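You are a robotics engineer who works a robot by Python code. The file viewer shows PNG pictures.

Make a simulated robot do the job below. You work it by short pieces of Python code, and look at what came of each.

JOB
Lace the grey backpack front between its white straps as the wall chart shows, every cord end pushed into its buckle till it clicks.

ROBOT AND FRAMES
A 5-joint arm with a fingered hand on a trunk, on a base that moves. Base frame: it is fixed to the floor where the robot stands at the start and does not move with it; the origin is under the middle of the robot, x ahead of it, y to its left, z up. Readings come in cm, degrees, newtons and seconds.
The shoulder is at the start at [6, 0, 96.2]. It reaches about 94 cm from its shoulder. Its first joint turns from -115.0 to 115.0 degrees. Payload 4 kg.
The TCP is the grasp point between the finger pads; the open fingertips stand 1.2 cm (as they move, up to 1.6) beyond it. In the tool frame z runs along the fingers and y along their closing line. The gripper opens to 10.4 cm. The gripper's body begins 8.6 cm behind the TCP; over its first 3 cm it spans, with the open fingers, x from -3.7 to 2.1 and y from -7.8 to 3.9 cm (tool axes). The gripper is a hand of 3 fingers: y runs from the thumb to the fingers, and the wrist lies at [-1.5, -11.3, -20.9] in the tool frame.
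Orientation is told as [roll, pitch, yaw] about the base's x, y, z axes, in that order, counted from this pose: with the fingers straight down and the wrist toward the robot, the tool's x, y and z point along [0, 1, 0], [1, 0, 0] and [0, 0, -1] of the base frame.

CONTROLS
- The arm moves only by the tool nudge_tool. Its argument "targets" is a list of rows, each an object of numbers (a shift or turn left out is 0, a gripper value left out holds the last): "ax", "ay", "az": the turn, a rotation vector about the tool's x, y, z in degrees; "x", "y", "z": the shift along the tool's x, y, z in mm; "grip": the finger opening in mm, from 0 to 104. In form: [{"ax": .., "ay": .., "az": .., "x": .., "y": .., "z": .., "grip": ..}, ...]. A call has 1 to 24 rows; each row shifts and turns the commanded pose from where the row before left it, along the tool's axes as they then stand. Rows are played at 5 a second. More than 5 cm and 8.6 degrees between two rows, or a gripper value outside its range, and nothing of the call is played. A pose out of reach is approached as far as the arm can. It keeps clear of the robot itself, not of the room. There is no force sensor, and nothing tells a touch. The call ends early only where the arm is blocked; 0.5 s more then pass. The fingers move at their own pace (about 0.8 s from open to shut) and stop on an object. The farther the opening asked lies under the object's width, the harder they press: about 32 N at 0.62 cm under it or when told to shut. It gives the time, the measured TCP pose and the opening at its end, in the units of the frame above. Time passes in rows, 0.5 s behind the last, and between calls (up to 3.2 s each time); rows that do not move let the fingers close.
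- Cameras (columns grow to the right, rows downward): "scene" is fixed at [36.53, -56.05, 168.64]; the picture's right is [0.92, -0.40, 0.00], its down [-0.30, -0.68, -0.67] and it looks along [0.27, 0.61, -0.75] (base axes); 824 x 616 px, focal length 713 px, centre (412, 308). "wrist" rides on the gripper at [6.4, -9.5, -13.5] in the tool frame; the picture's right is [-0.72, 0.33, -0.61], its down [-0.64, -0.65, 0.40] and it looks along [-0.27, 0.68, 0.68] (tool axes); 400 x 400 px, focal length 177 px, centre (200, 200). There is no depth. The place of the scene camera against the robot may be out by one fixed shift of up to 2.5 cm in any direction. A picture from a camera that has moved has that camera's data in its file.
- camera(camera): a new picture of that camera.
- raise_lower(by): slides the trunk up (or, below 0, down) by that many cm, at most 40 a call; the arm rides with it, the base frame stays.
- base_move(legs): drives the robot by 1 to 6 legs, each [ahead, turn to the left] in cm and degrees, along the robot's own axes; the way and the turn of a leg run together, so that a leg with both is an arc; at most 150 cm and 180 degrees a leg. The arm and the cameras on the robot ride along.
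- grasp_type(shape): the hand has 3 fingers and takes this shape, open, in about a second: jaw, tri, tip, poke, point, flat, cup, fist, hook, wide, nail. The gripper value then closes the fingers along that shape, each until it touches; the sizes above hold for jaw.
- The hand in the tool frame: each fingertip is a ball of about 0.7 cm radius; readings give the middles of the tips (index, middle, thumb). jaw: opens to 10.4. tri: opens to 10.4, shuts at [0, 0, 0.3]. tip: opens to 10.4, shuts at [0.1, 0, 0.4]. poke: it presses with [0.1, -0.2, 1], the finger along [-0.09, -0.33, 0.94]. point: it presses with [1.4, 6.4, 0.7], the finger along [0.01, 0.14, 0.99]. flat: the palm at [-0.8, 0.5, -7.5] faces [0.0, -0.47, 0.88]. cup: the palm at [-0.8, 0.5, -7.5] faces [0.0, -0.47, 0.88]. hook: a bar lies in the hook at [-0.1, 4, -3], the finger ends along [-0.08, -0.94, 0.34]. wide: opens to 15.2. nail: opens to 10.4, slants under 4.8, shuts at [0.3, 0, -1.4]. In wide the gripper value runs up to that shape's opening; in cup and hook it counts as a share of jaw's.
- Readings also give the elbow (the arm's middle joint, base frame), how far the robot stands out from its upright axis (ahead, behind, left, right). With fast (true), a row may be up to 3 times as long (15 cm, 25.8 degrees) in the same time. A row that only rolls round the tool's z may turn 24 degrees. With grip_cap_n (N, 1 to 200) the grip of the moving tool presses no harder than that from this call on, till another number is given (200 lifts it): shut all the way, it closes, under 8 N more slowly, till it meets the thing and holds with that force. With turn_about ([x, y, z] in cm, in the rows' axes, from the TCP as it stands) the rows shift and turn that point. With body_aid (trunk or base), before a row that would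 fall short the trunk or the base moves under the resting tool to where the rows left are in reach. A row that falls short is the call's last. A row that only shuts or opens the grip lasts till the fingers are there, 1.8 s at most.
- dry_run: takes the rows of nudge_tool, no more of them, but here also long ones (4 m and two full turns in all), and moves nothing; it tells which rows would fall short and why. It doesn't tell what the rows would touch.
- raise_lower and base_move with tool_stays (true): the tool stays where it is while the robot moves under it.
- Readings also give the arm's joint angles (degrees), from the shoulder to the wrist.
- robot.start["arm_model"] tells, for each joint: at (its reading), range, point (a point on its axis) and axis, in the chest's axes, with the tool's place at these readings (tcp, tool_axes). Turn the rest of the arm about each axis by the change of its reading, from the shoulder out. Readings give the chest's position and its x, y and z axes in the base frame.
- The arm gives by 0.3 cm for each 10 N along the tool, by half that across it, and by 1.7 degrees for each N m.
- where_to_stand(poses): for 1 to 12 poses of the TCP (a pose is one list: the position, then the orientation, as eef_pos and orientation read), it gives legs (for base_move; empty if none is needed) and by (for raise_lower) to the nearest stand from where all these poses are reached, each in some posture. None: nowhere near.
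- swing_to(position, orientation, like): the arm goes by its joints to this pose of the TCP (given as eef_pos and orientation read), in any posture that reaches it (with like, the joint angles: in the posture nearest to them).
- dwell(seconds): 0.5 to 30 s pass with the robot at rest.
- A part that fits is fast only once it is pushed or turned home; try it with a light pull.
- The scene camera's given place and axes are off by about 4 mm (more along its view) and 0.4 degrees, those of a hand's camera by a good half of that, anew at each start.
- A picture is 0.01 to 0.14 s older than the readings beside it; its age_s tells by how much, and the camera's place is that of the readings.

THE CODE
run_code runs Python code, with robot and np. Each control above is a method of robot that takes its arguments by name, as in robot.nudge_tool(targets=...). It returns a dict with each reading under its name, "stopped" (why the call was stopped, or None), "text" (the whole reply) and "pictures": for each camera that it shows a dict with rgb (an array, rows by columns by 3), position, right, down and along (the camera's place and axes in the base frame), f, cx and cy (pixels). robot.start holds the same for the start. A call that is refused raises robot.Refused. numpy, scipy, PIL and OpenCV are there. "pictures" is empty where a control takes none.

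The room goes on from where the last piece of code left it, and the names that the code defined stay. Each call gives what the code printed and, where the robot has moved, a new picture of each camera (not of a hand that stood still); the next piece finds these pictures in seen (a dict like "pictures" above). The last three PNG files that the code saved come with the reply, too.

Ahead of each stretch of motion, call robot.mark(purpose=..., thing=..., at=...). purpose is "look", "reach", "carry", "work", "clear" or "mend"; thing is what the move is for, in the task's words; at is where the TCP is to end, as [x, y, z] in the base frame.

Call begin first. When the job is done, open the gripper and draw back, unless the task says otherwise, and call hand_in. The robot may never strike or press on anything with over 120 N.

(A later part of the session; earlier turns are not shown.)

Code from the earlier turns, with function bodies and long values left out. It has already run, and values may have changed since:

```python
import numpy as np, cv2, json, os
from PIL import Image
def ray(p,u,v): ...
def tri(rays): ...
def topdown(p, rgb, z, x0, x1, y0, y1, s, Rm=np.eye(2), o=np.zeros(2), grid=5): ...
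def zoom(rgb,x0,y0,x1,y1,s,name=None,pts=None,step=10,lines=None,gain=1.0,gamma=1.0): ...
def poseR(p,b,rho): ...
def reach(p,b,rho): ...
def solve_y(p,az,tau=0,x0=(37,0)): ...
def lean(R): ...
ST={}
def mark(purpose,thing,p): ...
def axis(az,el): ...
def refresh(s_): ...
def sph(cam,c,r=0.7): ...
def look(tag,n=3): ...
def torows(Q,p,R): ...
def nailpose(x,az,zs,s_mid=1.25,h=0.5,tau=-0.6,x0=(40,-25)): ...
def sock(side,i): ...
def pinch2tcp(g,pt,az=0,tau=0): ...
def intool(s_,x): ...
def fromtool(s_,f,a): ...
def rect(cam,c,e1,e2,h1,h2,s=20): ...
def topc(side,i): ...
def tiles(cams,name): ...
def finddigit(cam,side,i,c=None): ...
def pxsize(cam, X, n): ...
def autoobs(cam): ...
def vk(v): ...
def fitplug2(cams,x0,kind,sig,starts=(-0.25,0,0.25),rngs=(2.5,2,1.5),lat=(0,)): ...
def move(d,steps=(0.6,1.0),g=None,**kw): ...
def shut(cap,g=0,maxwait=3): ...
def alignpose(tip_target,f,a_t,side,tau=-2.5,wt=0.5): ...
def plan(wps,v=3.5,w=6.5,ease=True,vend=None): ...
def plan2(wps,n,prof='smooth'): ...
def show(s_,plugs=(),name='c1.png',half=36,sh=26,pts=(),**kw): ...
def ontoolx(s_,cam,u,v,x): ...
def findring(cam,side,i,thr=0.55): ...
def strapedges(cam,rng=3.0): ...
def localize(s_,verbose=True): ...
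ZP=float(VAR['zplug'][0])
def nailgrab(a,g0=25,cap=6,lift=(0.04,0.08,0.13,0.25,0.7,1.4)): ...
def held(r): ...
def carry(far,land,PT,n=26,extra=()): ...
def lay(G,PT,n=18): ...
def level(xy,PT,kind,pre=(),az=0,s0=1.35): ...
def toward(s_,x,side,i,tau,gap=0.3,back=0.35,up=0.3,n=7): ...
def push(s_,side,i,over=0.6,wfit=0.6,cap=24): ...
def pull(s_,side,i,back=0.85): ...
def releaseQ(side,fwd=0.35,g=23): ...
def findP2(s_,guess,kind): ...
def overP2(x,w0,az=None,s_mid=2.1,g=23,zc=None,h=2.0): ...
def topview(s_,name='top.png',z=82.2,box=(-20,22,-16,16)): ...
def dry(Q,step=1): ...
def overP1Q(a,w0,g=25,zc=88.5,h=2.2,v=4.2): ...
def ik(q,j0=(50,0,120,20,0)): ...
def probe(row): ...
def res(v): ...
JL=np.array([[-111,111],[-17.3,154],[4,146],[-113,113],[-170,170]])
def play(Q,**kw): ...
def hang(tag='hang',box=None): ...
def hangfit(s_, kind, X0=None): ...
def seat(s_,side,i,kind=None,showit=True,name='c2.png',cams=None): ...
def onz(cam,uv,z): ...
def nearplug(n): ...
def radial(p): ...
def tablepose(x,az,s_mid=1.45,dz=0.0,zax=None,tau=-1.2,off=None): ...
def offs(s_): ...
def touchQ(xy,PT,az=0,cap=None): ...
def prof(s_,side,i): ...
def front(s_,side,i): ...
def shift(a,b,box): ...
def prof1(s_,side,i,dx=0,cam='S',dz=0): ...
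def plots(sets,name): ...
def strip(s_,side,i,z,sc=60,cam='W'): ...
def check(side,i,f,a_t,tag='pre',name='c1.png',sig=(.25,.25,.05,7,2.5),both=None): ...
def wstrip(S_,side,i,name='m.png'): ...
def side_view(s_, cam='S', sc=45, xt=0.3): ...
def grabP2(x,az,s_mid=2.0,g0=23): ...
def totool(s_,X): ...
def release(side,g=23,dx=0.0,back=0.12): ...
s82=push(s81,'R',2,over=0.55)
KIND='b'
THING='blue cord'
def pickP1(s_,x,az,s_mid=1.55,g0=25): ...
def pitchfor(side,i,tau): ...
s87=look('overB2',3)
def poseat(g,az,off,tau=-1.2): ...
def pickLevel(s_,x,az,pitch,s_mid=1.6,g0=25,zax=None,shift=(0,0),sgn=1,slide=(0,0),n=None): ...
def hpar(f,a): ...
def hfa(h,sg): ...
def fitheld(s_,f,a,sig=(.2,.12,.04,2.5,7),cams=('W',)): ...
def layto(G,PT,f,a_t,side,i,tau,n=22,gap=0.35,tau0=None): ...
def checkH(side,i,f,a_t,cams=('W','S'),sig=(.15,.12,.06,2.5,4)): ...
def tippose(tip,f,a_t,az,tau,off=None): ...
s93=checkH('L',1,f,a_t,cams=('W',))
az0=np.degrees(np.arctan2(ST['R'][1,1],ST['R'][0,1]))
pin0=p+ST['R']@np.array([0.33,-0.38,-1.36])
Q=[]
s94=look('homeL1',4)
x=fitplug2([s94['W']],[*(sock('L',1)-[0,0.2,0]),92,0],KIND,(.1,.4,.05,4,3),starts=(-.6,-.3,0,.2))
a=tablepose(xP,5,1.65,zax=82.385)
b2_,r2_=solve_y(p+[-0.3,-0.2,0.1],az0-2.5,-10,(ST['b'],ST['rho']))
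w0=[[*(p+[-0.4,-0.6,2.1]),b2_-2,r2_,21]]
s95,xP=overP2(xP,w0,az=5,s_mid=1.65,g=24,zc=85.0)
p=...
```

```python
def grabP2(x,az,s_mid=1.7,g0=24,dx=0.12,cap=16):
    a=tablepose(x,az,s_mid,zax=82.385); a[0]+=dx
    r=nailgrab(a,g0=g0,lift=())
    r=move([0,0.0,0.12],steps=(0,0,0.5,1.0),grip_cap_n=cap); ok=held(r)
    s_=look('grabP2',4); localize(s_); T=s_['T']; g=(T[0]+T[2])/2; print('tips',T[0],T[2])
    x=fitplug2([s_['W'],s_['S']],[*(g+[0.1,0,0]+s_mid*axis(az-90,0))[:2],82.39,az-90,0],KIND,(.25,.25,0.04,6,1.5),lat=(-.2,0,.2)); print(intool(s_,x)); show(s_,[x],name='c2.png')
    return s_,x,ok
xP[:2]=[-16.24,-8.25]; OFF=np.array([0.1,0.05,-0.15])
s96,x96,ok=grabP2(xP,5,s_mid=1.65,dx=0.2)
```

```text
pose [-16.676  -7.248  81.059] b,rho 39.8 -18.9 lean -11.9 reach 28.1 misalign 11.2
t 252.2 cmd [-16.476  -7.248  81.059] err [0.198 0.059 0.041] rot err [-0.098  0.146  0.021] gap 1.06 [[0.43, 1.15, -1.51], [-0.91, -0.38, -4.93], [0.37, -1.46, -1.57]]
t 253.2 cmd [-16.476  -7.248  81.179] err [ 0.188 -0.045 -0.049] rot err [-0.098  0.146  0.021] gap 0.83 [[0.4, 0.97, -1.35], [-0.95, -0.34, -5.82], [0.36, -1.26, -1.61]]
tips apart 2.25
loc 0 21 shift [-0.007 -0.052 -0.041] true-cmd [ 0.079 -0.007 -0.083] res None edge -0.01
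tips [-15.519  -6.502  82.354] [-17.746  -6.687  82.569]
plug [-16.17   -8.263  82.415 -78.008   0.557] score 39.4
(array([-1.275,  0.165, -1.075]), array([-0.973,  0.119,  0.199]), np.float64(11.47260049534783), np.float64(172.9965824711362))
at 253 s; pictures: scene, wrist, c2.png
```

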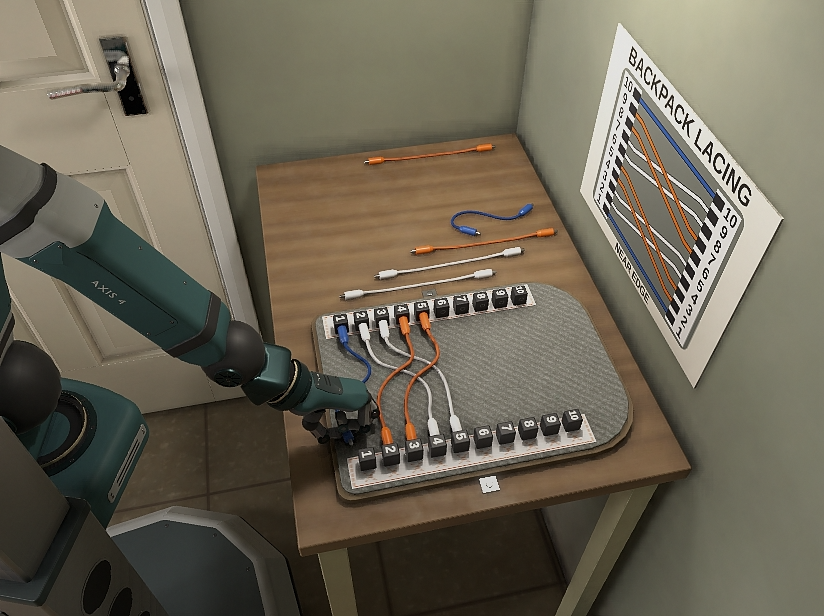

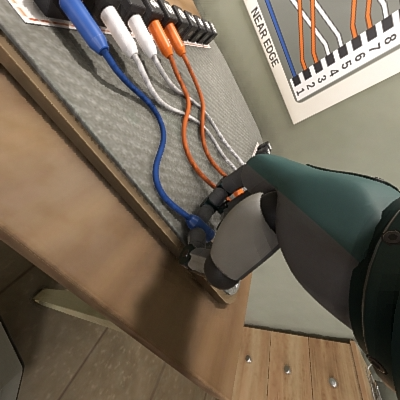

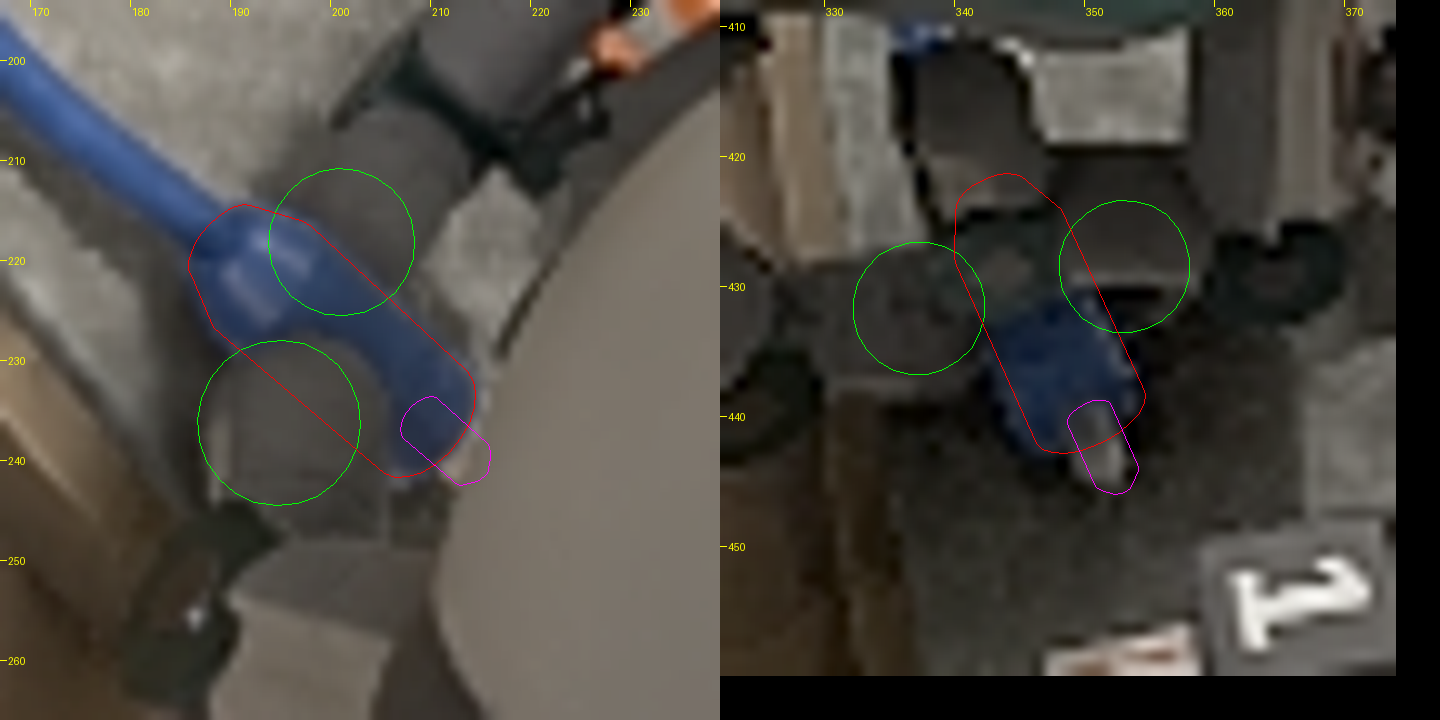

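```python
x96=np.array([-16.29,-8.3,82.40,-81,0]); OFF=np.array([0.04,0.03,-0.12])
mark('carry',THING+' end, right buckle 1',sock('R',1)+[0,2.4,-1.3])
s97=toward(s96,x96,'R',1,-10,n=6)
```

```text
align: az -87.8 el -2.1 lean -9.0 tau -10.5
Traceback (most recent call last):
  File "code149", line 3, in <module>
    s97=toward(s96,x96,'R',1,-10,n=6)
  File "code63", line 9, in toward
    r=play(plan2([w1,w2,w3,np.r_[a,0]],n,'cos'))
  File "code86", line 8, in play
    if k>1 and ((j<JL[:,0]).any() or (j>JL[:,1]).any()): raise RuntimeError('joint limit at row %d: %s %s'%(k,np.round(q,1),np.round(j,1)))
                                                         ^^^^^^^^^^^^^^^^^^^^^^^^^^^^^^^^^^^^^^^^^^^^^^^^^^^^^^^^^^^^^^^^^^^^^^^^^^^^^^^^^^
RuntimeError: joint limit at row 2: [-16.   -7.3  82.2  45.4 -14.4   0. ] [ 78.9   2.1 147.3 -14.8 -14.4]
at 253 s; pictures: none, as the robot has not moved
```

```python
f,a_t,_,_=intool(s96,x96); Sx=sock('R',1)
a=np.array(alignpose(Sx+[0,0.32,0],f,a_t,'R',tau=-9.5,wt=1.0)); q0=np.r_[ST['p'],ST['b'],ST['rho']]; d=a-q0
wps=[np.r_[q0+d*[0.2,0.05,0.8,0.2,0.2],0],np.r_[q0+d*[0.65,0.3,1.2,0.65,0.65],0],np.r_[q0+d*[0.97,0.7,1.1,1,1],0],np.r_[a,0]]
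Q=plan2(wps,6,'cos'); print([round(ik(q)[2],1) for q in Q])
r=play(Q)
s97=check('R',1,f,a_t)
```

```text
align: az -87.8 el -2.2 lean -9.0 tau -10.0
[np.float64(144.4), np.float64(144.6), np.float64(144.9), np.float64(145.5), np.float64(145.6), np.float64(145.4)]
t 254.9 cmd [-14.326  -8.688  82.211] err [-0.014  0.199  0.019] rot err [-0.112  0.1    0.051] gap 0.82 [[0.4, 0.97, -1.35], [-0.97, -0.21, -5.9], [0.27, -1.32, -1.52]]
loc 0 20 shift [-0.017 -0.022 -0.079] true-cmd [ 0.017  0.088 -0.07 ] res None edge 0.01
plug [-14.623  -9.663  83.382 -87.539  -2.052] score 41.6
(array([-1.261, -0.055, -1.085]), array([-0.976,  0.07 ,  0.206]), np.float64(11.877203158858876), np.float64(175.88100171575724))
tip-socket fit [-0.116  0.422  0.056] rigid [-0.02   0.378  0.05 ]
at 255 s; pictures: scene, wrist, c1.png
```

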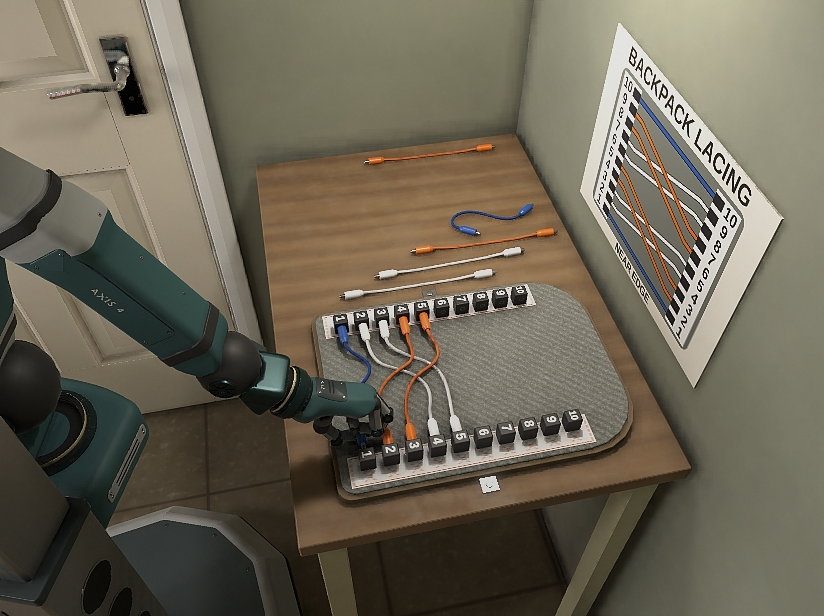

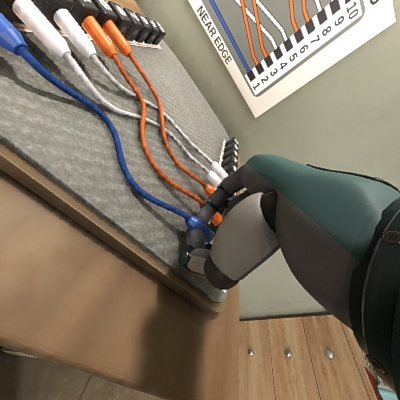

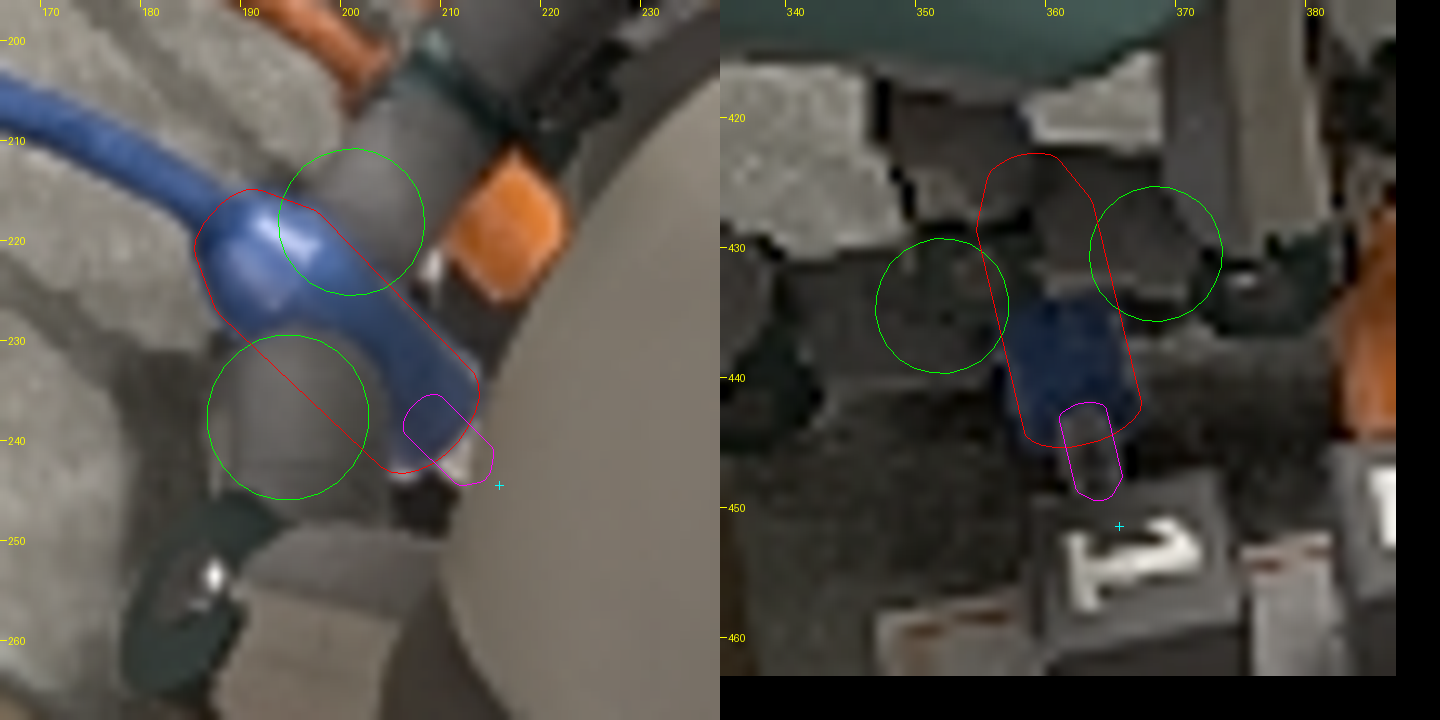

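```python
e=np.array([-0.16,0.35,0.04]); s97['e']=(e,e); s97['x'][1]-=0.07
s98=push(s97,'R',1,over=0.55)
Image.fromarray(np.vstack([np.hstack([strip(s_,'R',i,83.29),strip(s_,'R',i,83.29,cam='S')]) for s_,i in ((s98,1),(s82,2))])).save('m.png')
```

```text
t 256.6 cmd [-14.166 -10.488  82.171] err [0.122 0.498 0.059] rot err [-0.265  0.044 -0.216] gap 0.64 [[0.38, 0.88, -1.29], [-0.97, -0.21, -5.9], [0.35, -1.2, -1.57]]
loc 1 17 shift [-0.001 -0.017 -0.054] true-cmd [0.065 0.459 0.034] res 0.01 edge -0.02
plug [-14.484 -10.93   83.387 -90.151  -2.785] score 25.6
PUSH proud 0.05 force 24.7 face-socket [-0.016  0.053  0.093]
at 257 s; pictures: scene, wrist, c2.png, m.png
```

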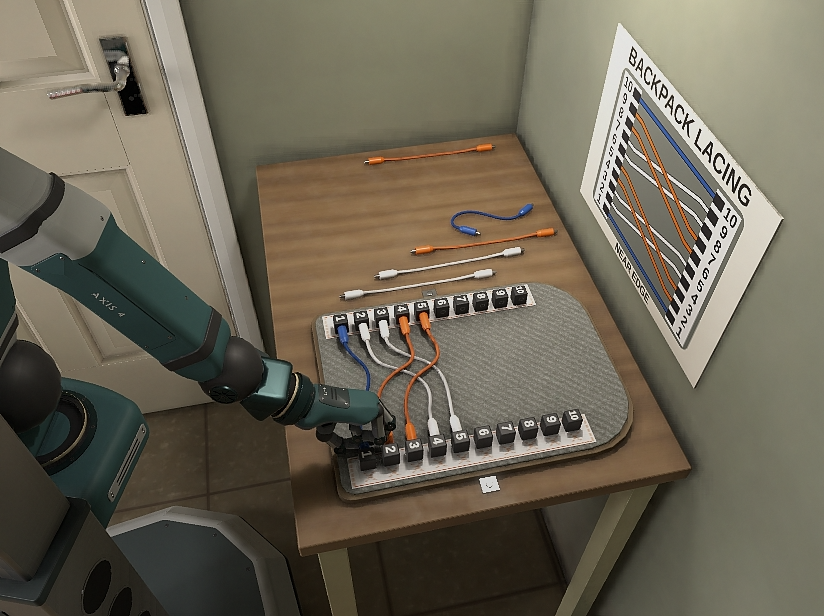

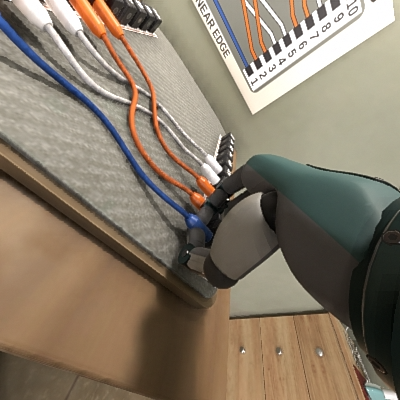

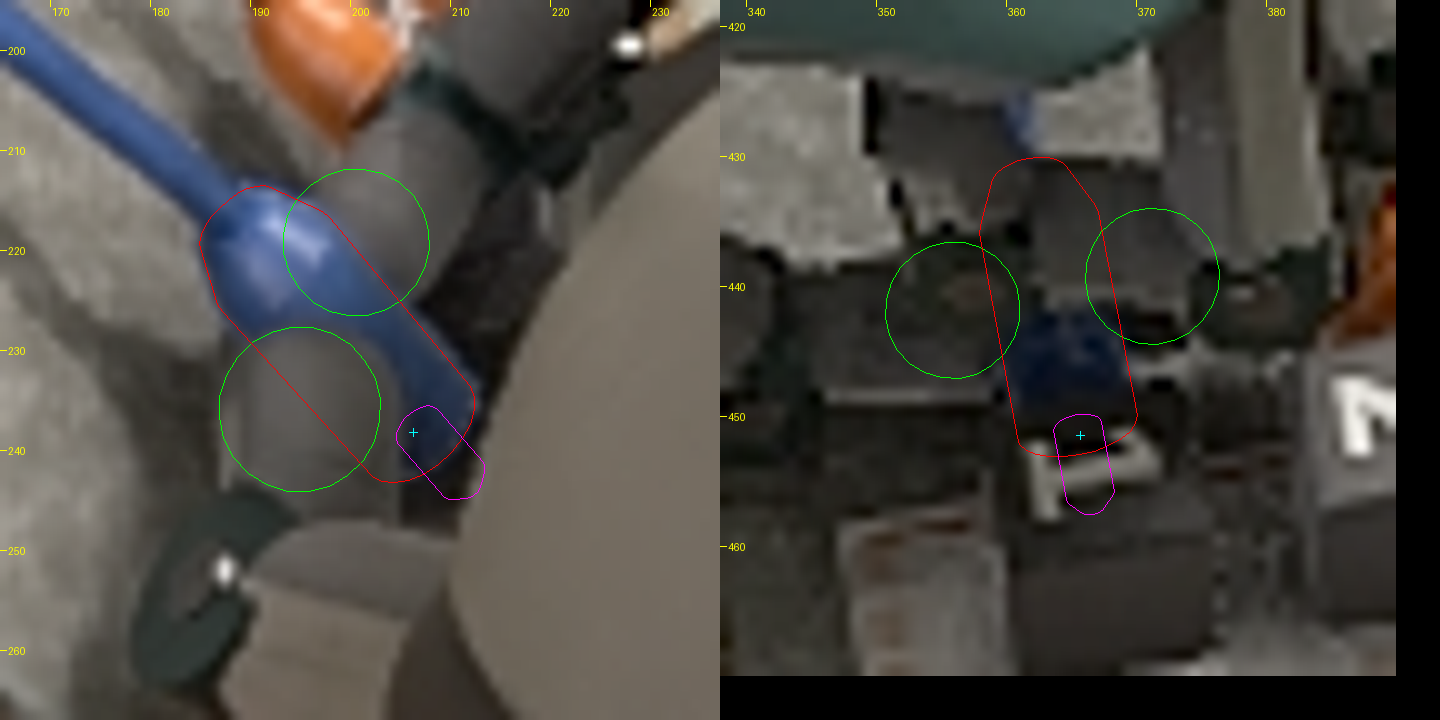

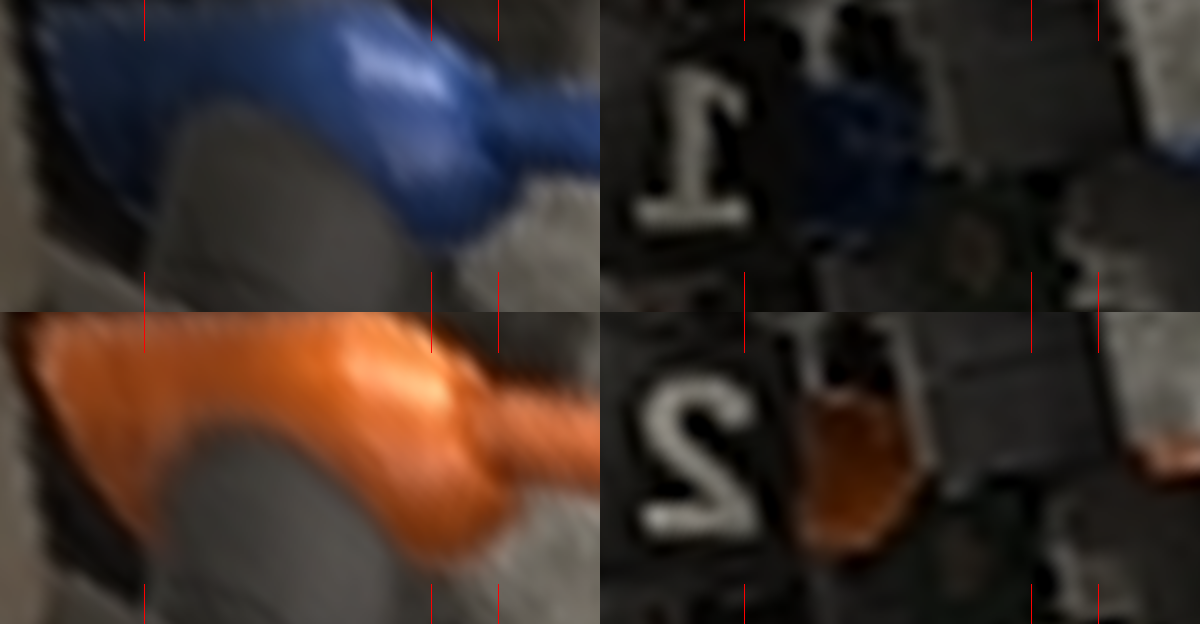

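```python
xW1=nearplug('W1n'); xW1=fitplug2([s87['S']],xW1,'w',(.3,.3,.02,4,.5)); xW2=fitplug2([s87['S']],nearplug('W2n'),'w',(.3,.3,.02,4,.5))
KIND='w'
def fingerpose(X,tip,az,tau,off):
    p=np.array(X,float)
    for i in range(3):
        b,rho=solve_y(p,az,tau,(45,-40)); R=poseR(p,b,rho); p=np.array(X)-R@np.array(tip)-off
    return np.r_[p,b,rho]
off=np.array([0.13,0.03,-0.13]); TH=[0.0,-3.6,0.2]
aT=fingerpose([xW1[0]+0.8,xW1[1]-1.6,83.2],TH,58,-3,off); print(aT,lean(poseR(aT[:3],*aT[3:])),ik(aT))
w0=release('R',g=22,dx=-0.2); THING='white cord'
w0[0][3]-=2
wps=w0+[[-14,-4,87,42,-17,58],[-12.3,9,89,43,-30,58],[aT[0]-0.3,aT[1]-1.6,87.6,aT[3],aT[4],58],[aT[0],aT[1],aT[2]+1.0,aT[3],aT[4],58],np.r_[aT,58]]
mark('reach',THING+' end',aT)
r=play(plan(wps,v=4.2))
s99=look('overW1',3); localize(s99); print(s99['T']); show(s99,[xW1],half=60,sh=36)
Image.fromarray(np.vstack([strip(s99,'R',i,83.29,cam='S',sc=45) for i in (1,2,3)])).save('m.png')
```

```text
plug [-12.775  19.984  80.763 181.444  -0.03 ] score 26.1
plug [ -6.306  23.341  80.763 183.125  -0.02 ] score 24.4
[-10.286  21.445  83.694  47.989 -39.921] -28.477351093488938 [ 41.476  13.241 130.058 -11.289 -39.928]
t 257.6 cmd [-14.366 -10.368  82.171] err [0.041 0.098 0.009] rot err [-0.289  0.175  0.181] gap 2.55 [[0.17, 2.05, -1.49], [-0.89, -0.43, -5.18], [0.16, -2.09, -1.51]]
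t 260.7 cmd [-10.286  21.445  83.694] err [ 0.001  0.016 -0.064] rot err [-0.023  0.023 -0.043] gap 5.85 [[0.02, 3.59, -0.73], [-0.92, -0.36, -4.69], [-0.08, -3.62, -0.67]]
loc 3 10 shift [ 0.011  0.009 -0.089] true-cmd [ 0.004  0.03  -0.197] res 0.05 edge 0.15
[[ -8.704  24.677  84.322]
 [-11.805  21.716  88.035]
 [-12.429  18.516  83.928]]
at 261 s; pictures: scene, wrist, c1.png, m.png
```

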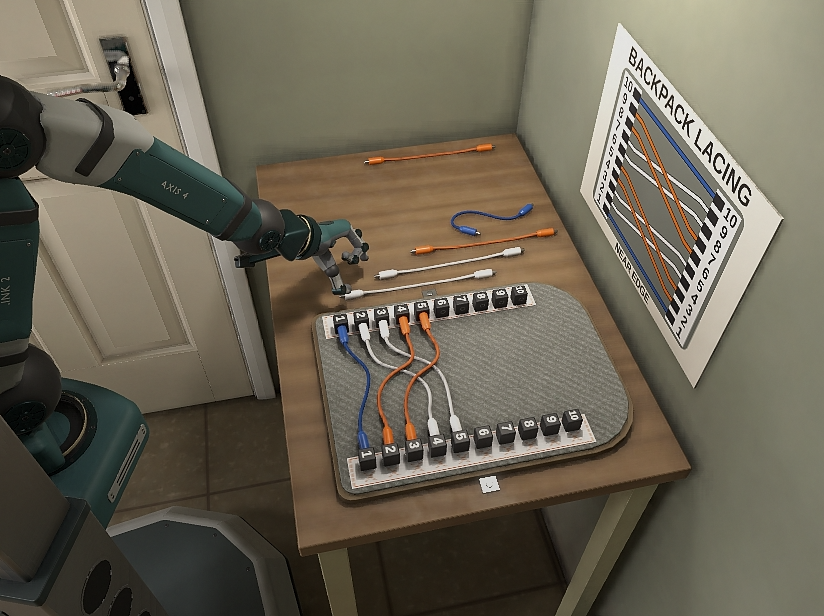

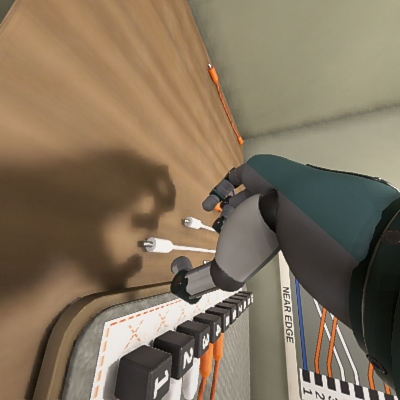

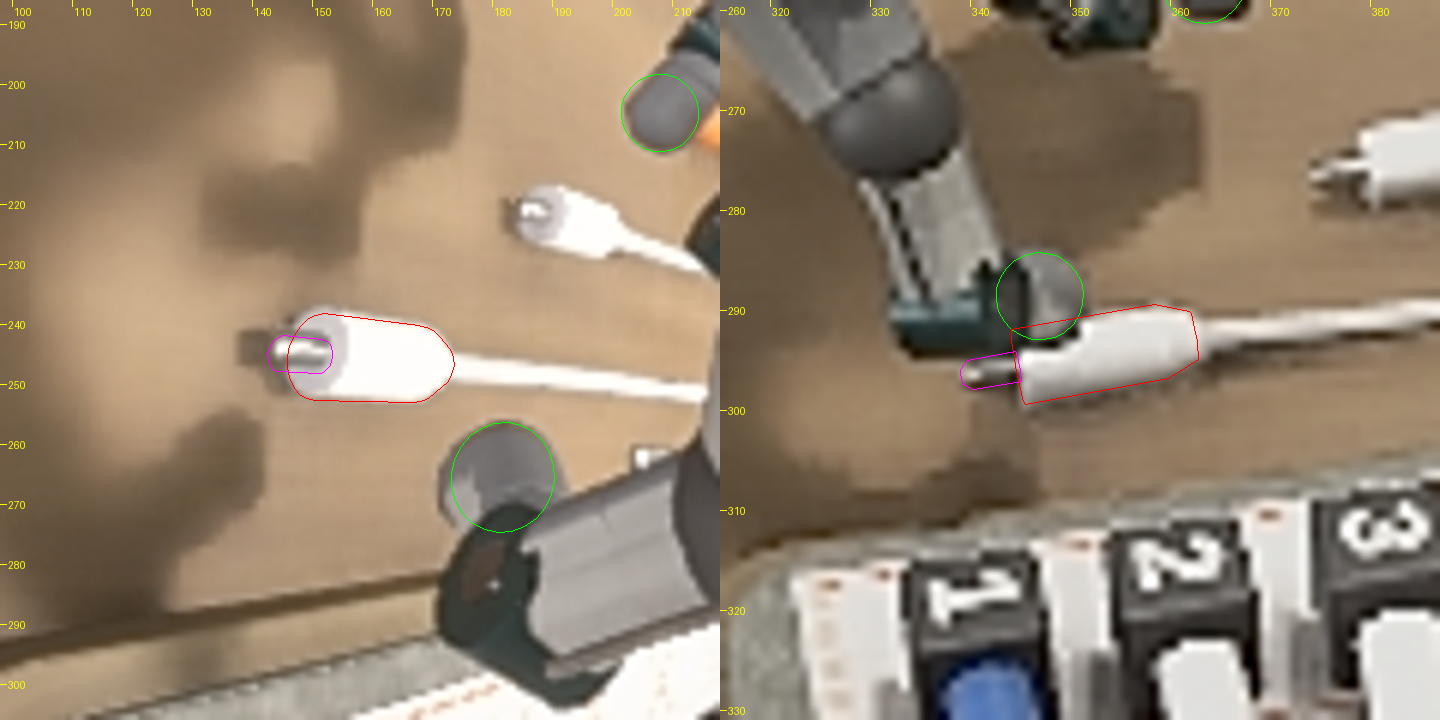

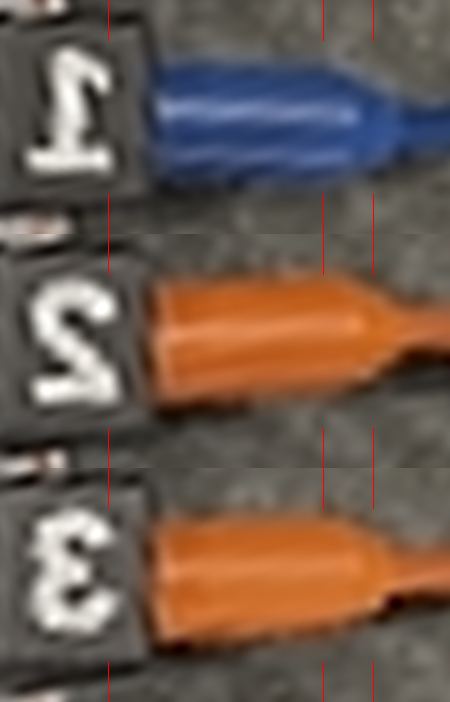

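```python
X,d=tri([ray(s99['W'],184,287),ray(s99['S'],339,290.5)]); print('IP',X,d,totool(s99,X))
W=s99['W']
for uv,z in (((130,287.5),80.14),((160,283),80.14),((130,302),81.76),((160,294),81.76),((130,291.5),80.7)): print(uv,onz(W,uv,z))
zoom(W['rgb'],90,220,230,330,7,name='c1.png',gamma=0.8)
```

```text
IP [-13.829  17.236  85.123] [np.float64(0.023087400278714042), np.float64(0.02308740027871663)] [-0.248 -5.381 -2.047]
(130, 287.5) [-13.885  16.6    80.14 ]
(160, 283) [-10.06   16.572  80.14 ]
(130, 302) [-15.274  16.046  81.76 ]
(160, 294) [-12.013  16.085  81.76 ]
(130, 291.5) [-14.373  16.445  80.7  ]
at 261 s; pictures: c1.png
```

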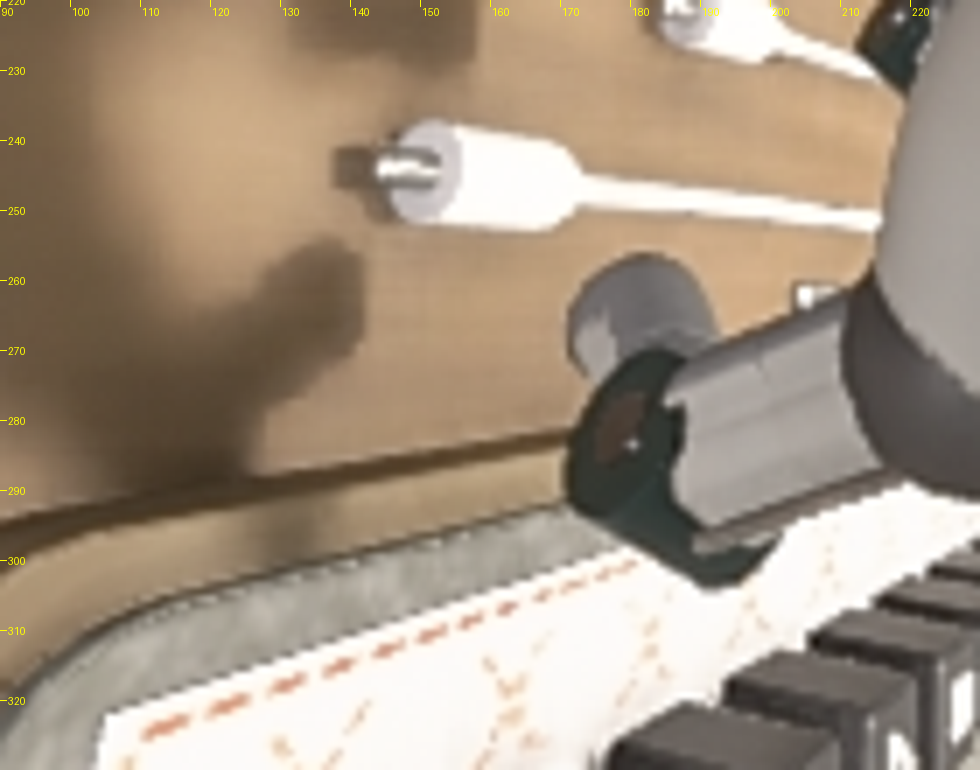

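```python
TH=[-0.06,-3.62,-0.68]; off=np.array([0.03,0.03,-0.16])
F=lambda X,az=58,g=58: np.r_[fingerpose(X,TH,az,-3,off),g]
Q=[F([-12.25,18.55,82.6]),F([-12.1,18.58,81.5]),F([-12.1,18.65,81.15]),F([-12.08,19.3,81.08]),F([-12.0,20.4,81.02],56),F([-11.9,21.4,81.02],54),F([-11.85,21.9,81.02],52),F([-11.9,21.85,81.6],51)]
xg=np.array([-11.9,23.9,ZP,132,0]); OFF=off; ah=tablepose(xg,46,1.5)
Q+=[np.r_[(Q[-1][:5]+ah)/2+[0,0,1.5,0,0],25]+[0,0,0.6,0,0,0],np.r_[ah+[0,0,2.6,0,0],25],np.r_[ah+[0,0,2.4,0,0],25]]
print(np.round(Q,1))
mark('work',THING+' end',Q[6])
r=play(Q)
s100=look('overW1b',3); localize(s100); show(s100,[],half=60,sh=36)
SV=s100['S']; Image.fromarray(topdown(s100['W'],s100['W']['rgb'],80.76,-18,0,14,30,40,grid=2)).save('top.png')
```

```text
pose [-10.424  22.378  79.484] b,rho 40.8 -24.1 lean -15.5 reach 38.6 misalign -4.0
[[-10.1  21.5  82.3  48.  -40.   58. ]
 [-10.   21.5  81.2  48.1 -40.1  58. ]
 [-10.   21.6  80.9  48.  -40.   58. ]
 [-10.   22.2  80.8  47.7 -39.2  58. ]
 [ -9.8  23.3  80.7  46.2 -35.5  58. ]
 [ -9.6  24.2  80.7  44.9 -32.   58. ]
 [ -9.5  24.6  80.7  44.1 -29.2  58. ]
 [ -9.5  24.6  81.3  43.7 -28.1  58. ]
 [-10.   23.5  82.5  42.3 -26.1  25. ]
 [-10.4  22.4  82.1  40.8 -24.1  25. ]
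 [-10.4  22.4  81.9  40.8 -24.1  25. ]]
t 263.4 cmd [-10.424  22.378  81.884] err [ 0.041  0.154 -0.024] rot err [0.04  0.086 0.145] gap 2.76 [[0.18, 2.07, -1.37], [-0.92, -0.36, -4.69], [0.27, -2.18, -1.49]]
loc 4 26 shift [-0.081  0.054 -0.103] true-cmd [-0.05   0.142 -0.139] res 0.09 edge -0.02
at 265 s; pictures: scene, wrist, c1.png, top.png
```

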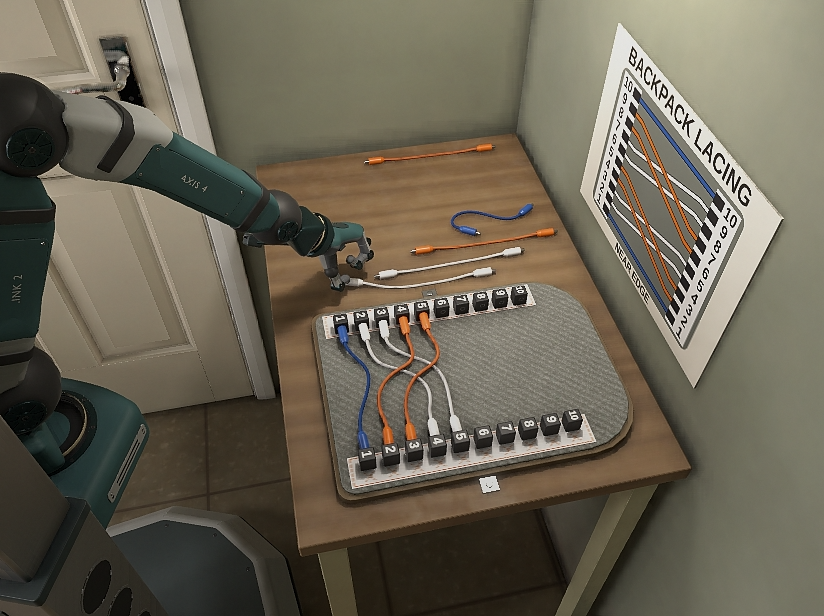

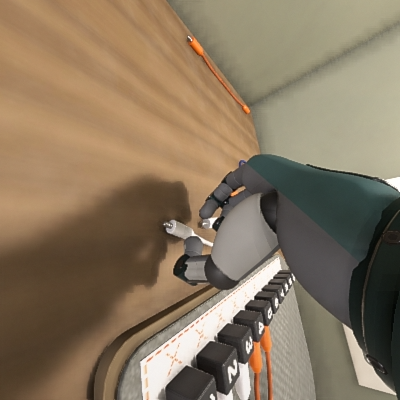

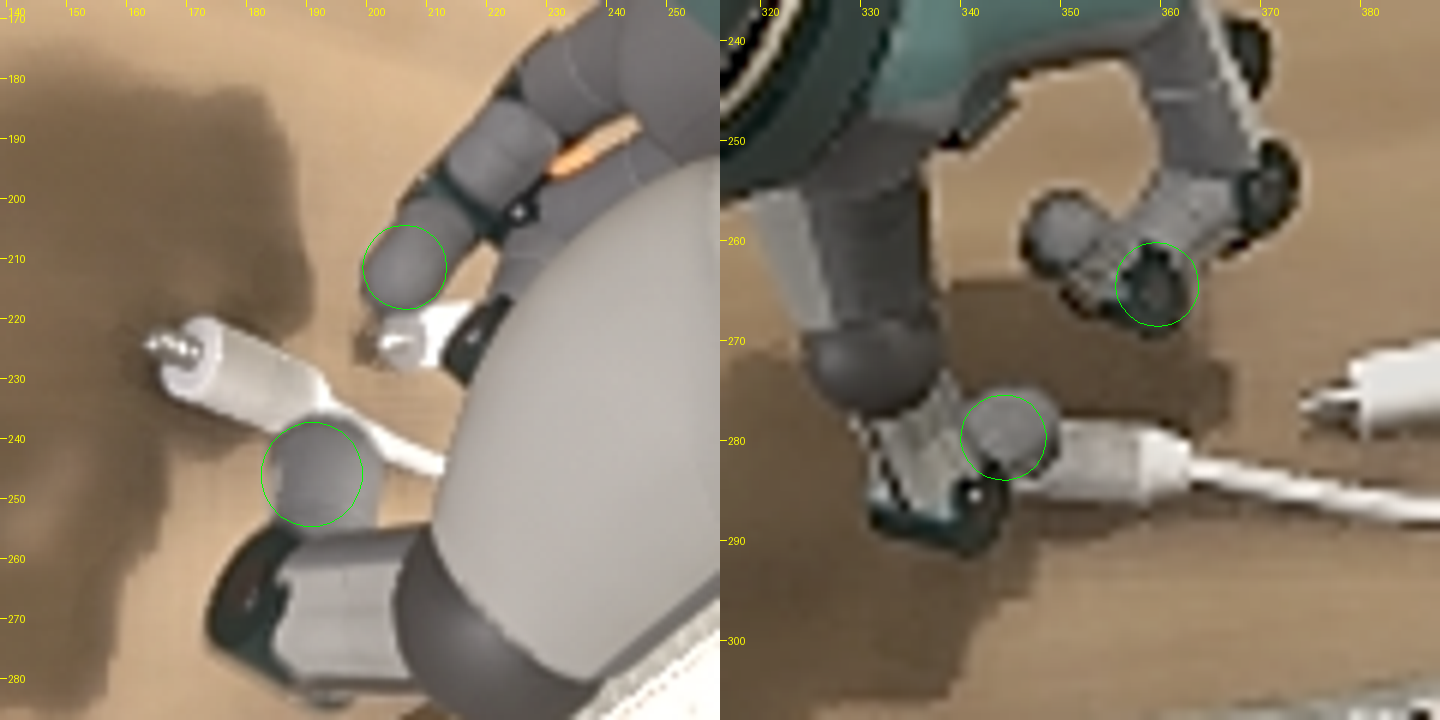

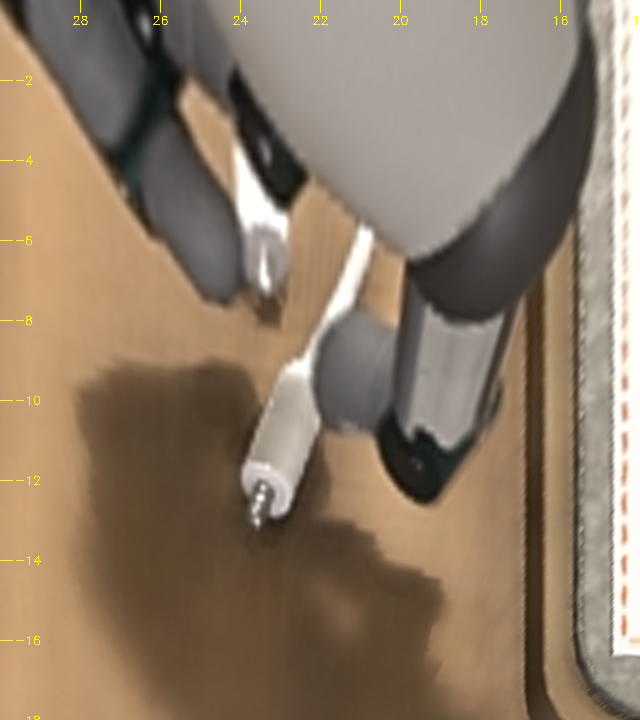

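```python
s100b=s100; refresh(s100)
xW1=fitplug2([s100['W'],s100['S']],[-12.4,23.4,ZP,161,0],'w',(.5,.5,.03,8,.5),lat=(-.2,0,.2))
s101,x101,ok=pickLevel(s100,xW1,50,8.0,s_mid=1.6,slide=(-0.7,0.2))
```

```text
plug [-12.142  23.3    80.754 160.28    0.05 ] score 60.7
az 50 -> 15.0 lean -19.1 -> 8.0
t 269.0 cmd [-11.293  22.799  79.239] err [ 0.202  0.113 -0.019] rot err [-0.092 -0.001 -0.067] gap 0.89 [[0.37, 1.01, -1.43], [-0.87, -0.26, -5.58], [0.17, -1.3, -1.58]]
t 270.2 cmd [-11.293  22.799  79.359] err [ 0.192  0.061 -0.109] rot err [-0.105 -0.003  0.032] gap 0.76 [[0.42, 0.96, -1.43], [-0.88, -0.2, -5.85], [0.34, -1.18, -1.49]]
tips apart 2.14
tips [-10.389  23.286  80.766] [-12.434  22.648  80.768]
plug [-12.051  24.277  80.776 112.037  -0.799] score 43.6
(array([ 1.799, -0.389, -1.276]), array([ 0.981, -0.123,  0.149]), np.float64(8.579530859544546), np.float64(-7.1524053957258955))
at 270 s; pictures: scene, wrist, c1.png
```

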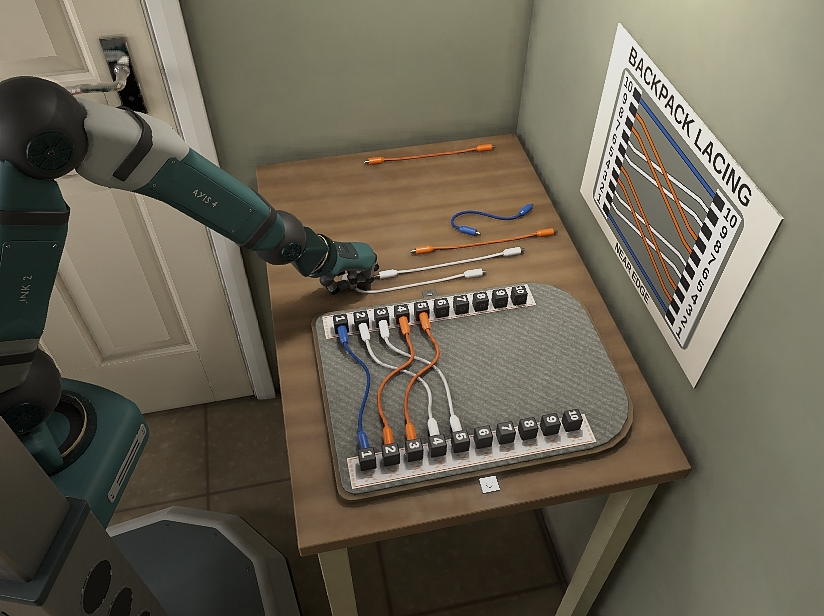

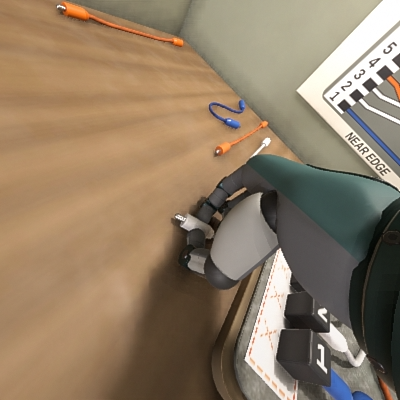

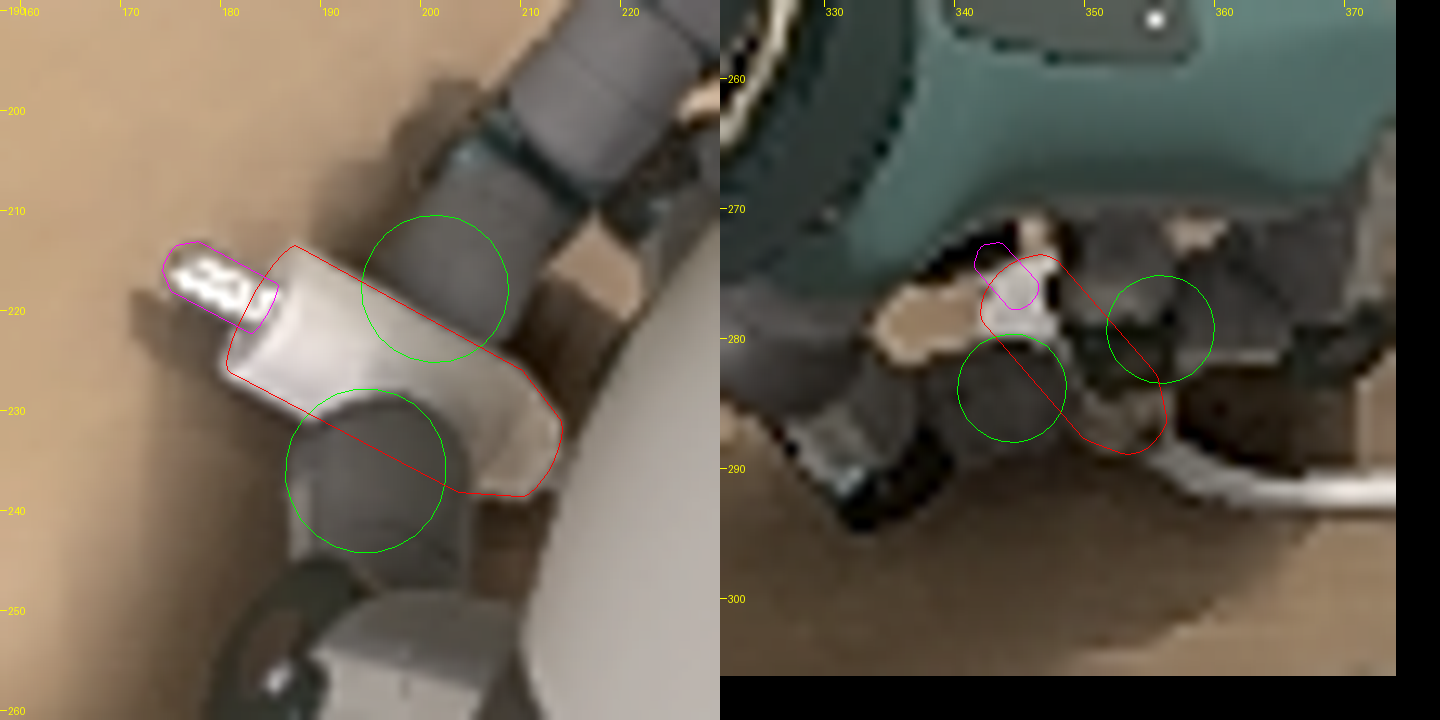

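```python
PT=np.array([0.35,-0.2,-1.45]); b,rho=ST['b'],ST['rho']
a=pinch2tcp([14.5,-3.9,106.3],PT,tau=-2); print(a,b,rho)
wps=[[-3.5,22.8,91.5,b,rho-1,0],[5.5,22.6,101.8,b+1,rho-3,0],[8.8,19.5,106.6,b+2,rho-5,0],[12,9,107.2,40,1,0],a+[0]]
Q=plan2(wps,22,'cos'); print(len(Q),max(reach(q[:3],q[3],q[4]) for q in Q))
mark('carry',THING,a)
r=play(Q,grip_cap_n=11); held(r)
```

```text
[np.float64(14.749741773961818), np.float64(-4.328480380147416), np.float64(104.87907297507327), np.float64(39.10650218050716), np.float64(-4.952134277373092)] 38.91334187755524 12.800812238199745
22 65.55211126121844
t 274.9 cmd [ 14.75   -4.328 104.879] err [ 0.108  0.045 -0.119] rot err [ 0.092 -0.072 -0.154] gap 0.7 [[0.42, 0.96, -1.43], [-0.86, -0.3, -5.75], [0.25, -1.28, -1.51]]
tips apart 2.25
at 275 s; pictures: scene, wrist
```

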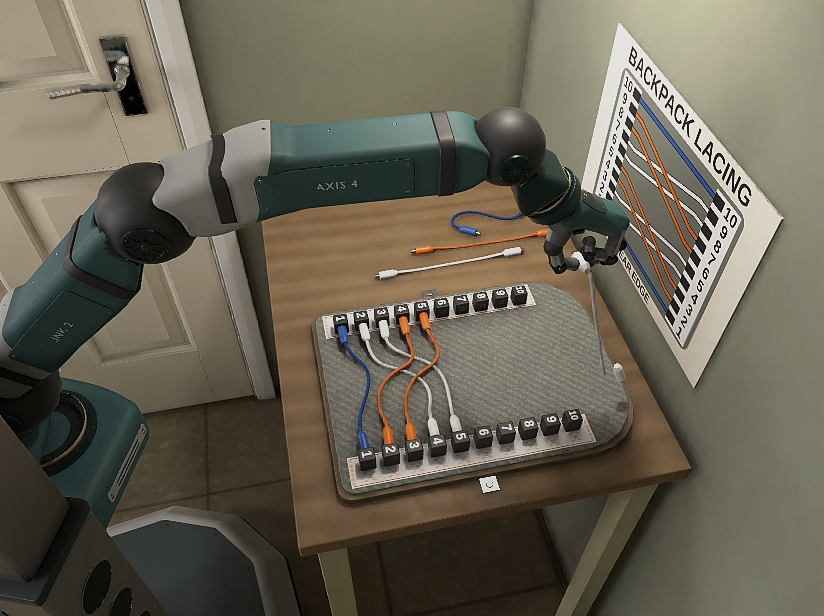

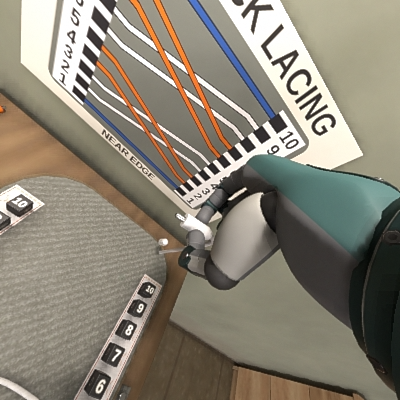

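```python
s102=hang(); c=hangfit(s102,KIND)
f,a_t,_,_=intool(s101,x101); h,sg=hpar(f,a_t); print(h); h[2]=(h[2]-1.38)/2
x102=fitheld(s102,*hfa(h,sg),sig=(.2,.12,.06,3,7),cams=('W','S')); show(s102,[x102])
```

```text
loc 7 38 shift [ 0.018 -0.048  0.018] true-cmd [ 0.047 -0.009 -0.057] res 0.05 edge -0.15
pinch [ 14.584  -3.919 106.263] [274.9, 274.9, 274.9]
hanging plug centre [13.984 -6.119 86.813] rel. pinch [ -0.6   -2.2  -19.45] tip z 84.56 touch at pinch z 103.46
[ 1.497 -0.205 -1.499 -7.152  8.58 ]
held [ 1.497 -0.205 -1.44  -7.152  8.58 ] -> [ 1.471 -0.197 -1.35  -5.047  4.281] score 67.5
at 280 s; pictures: m.png, c1.png
```

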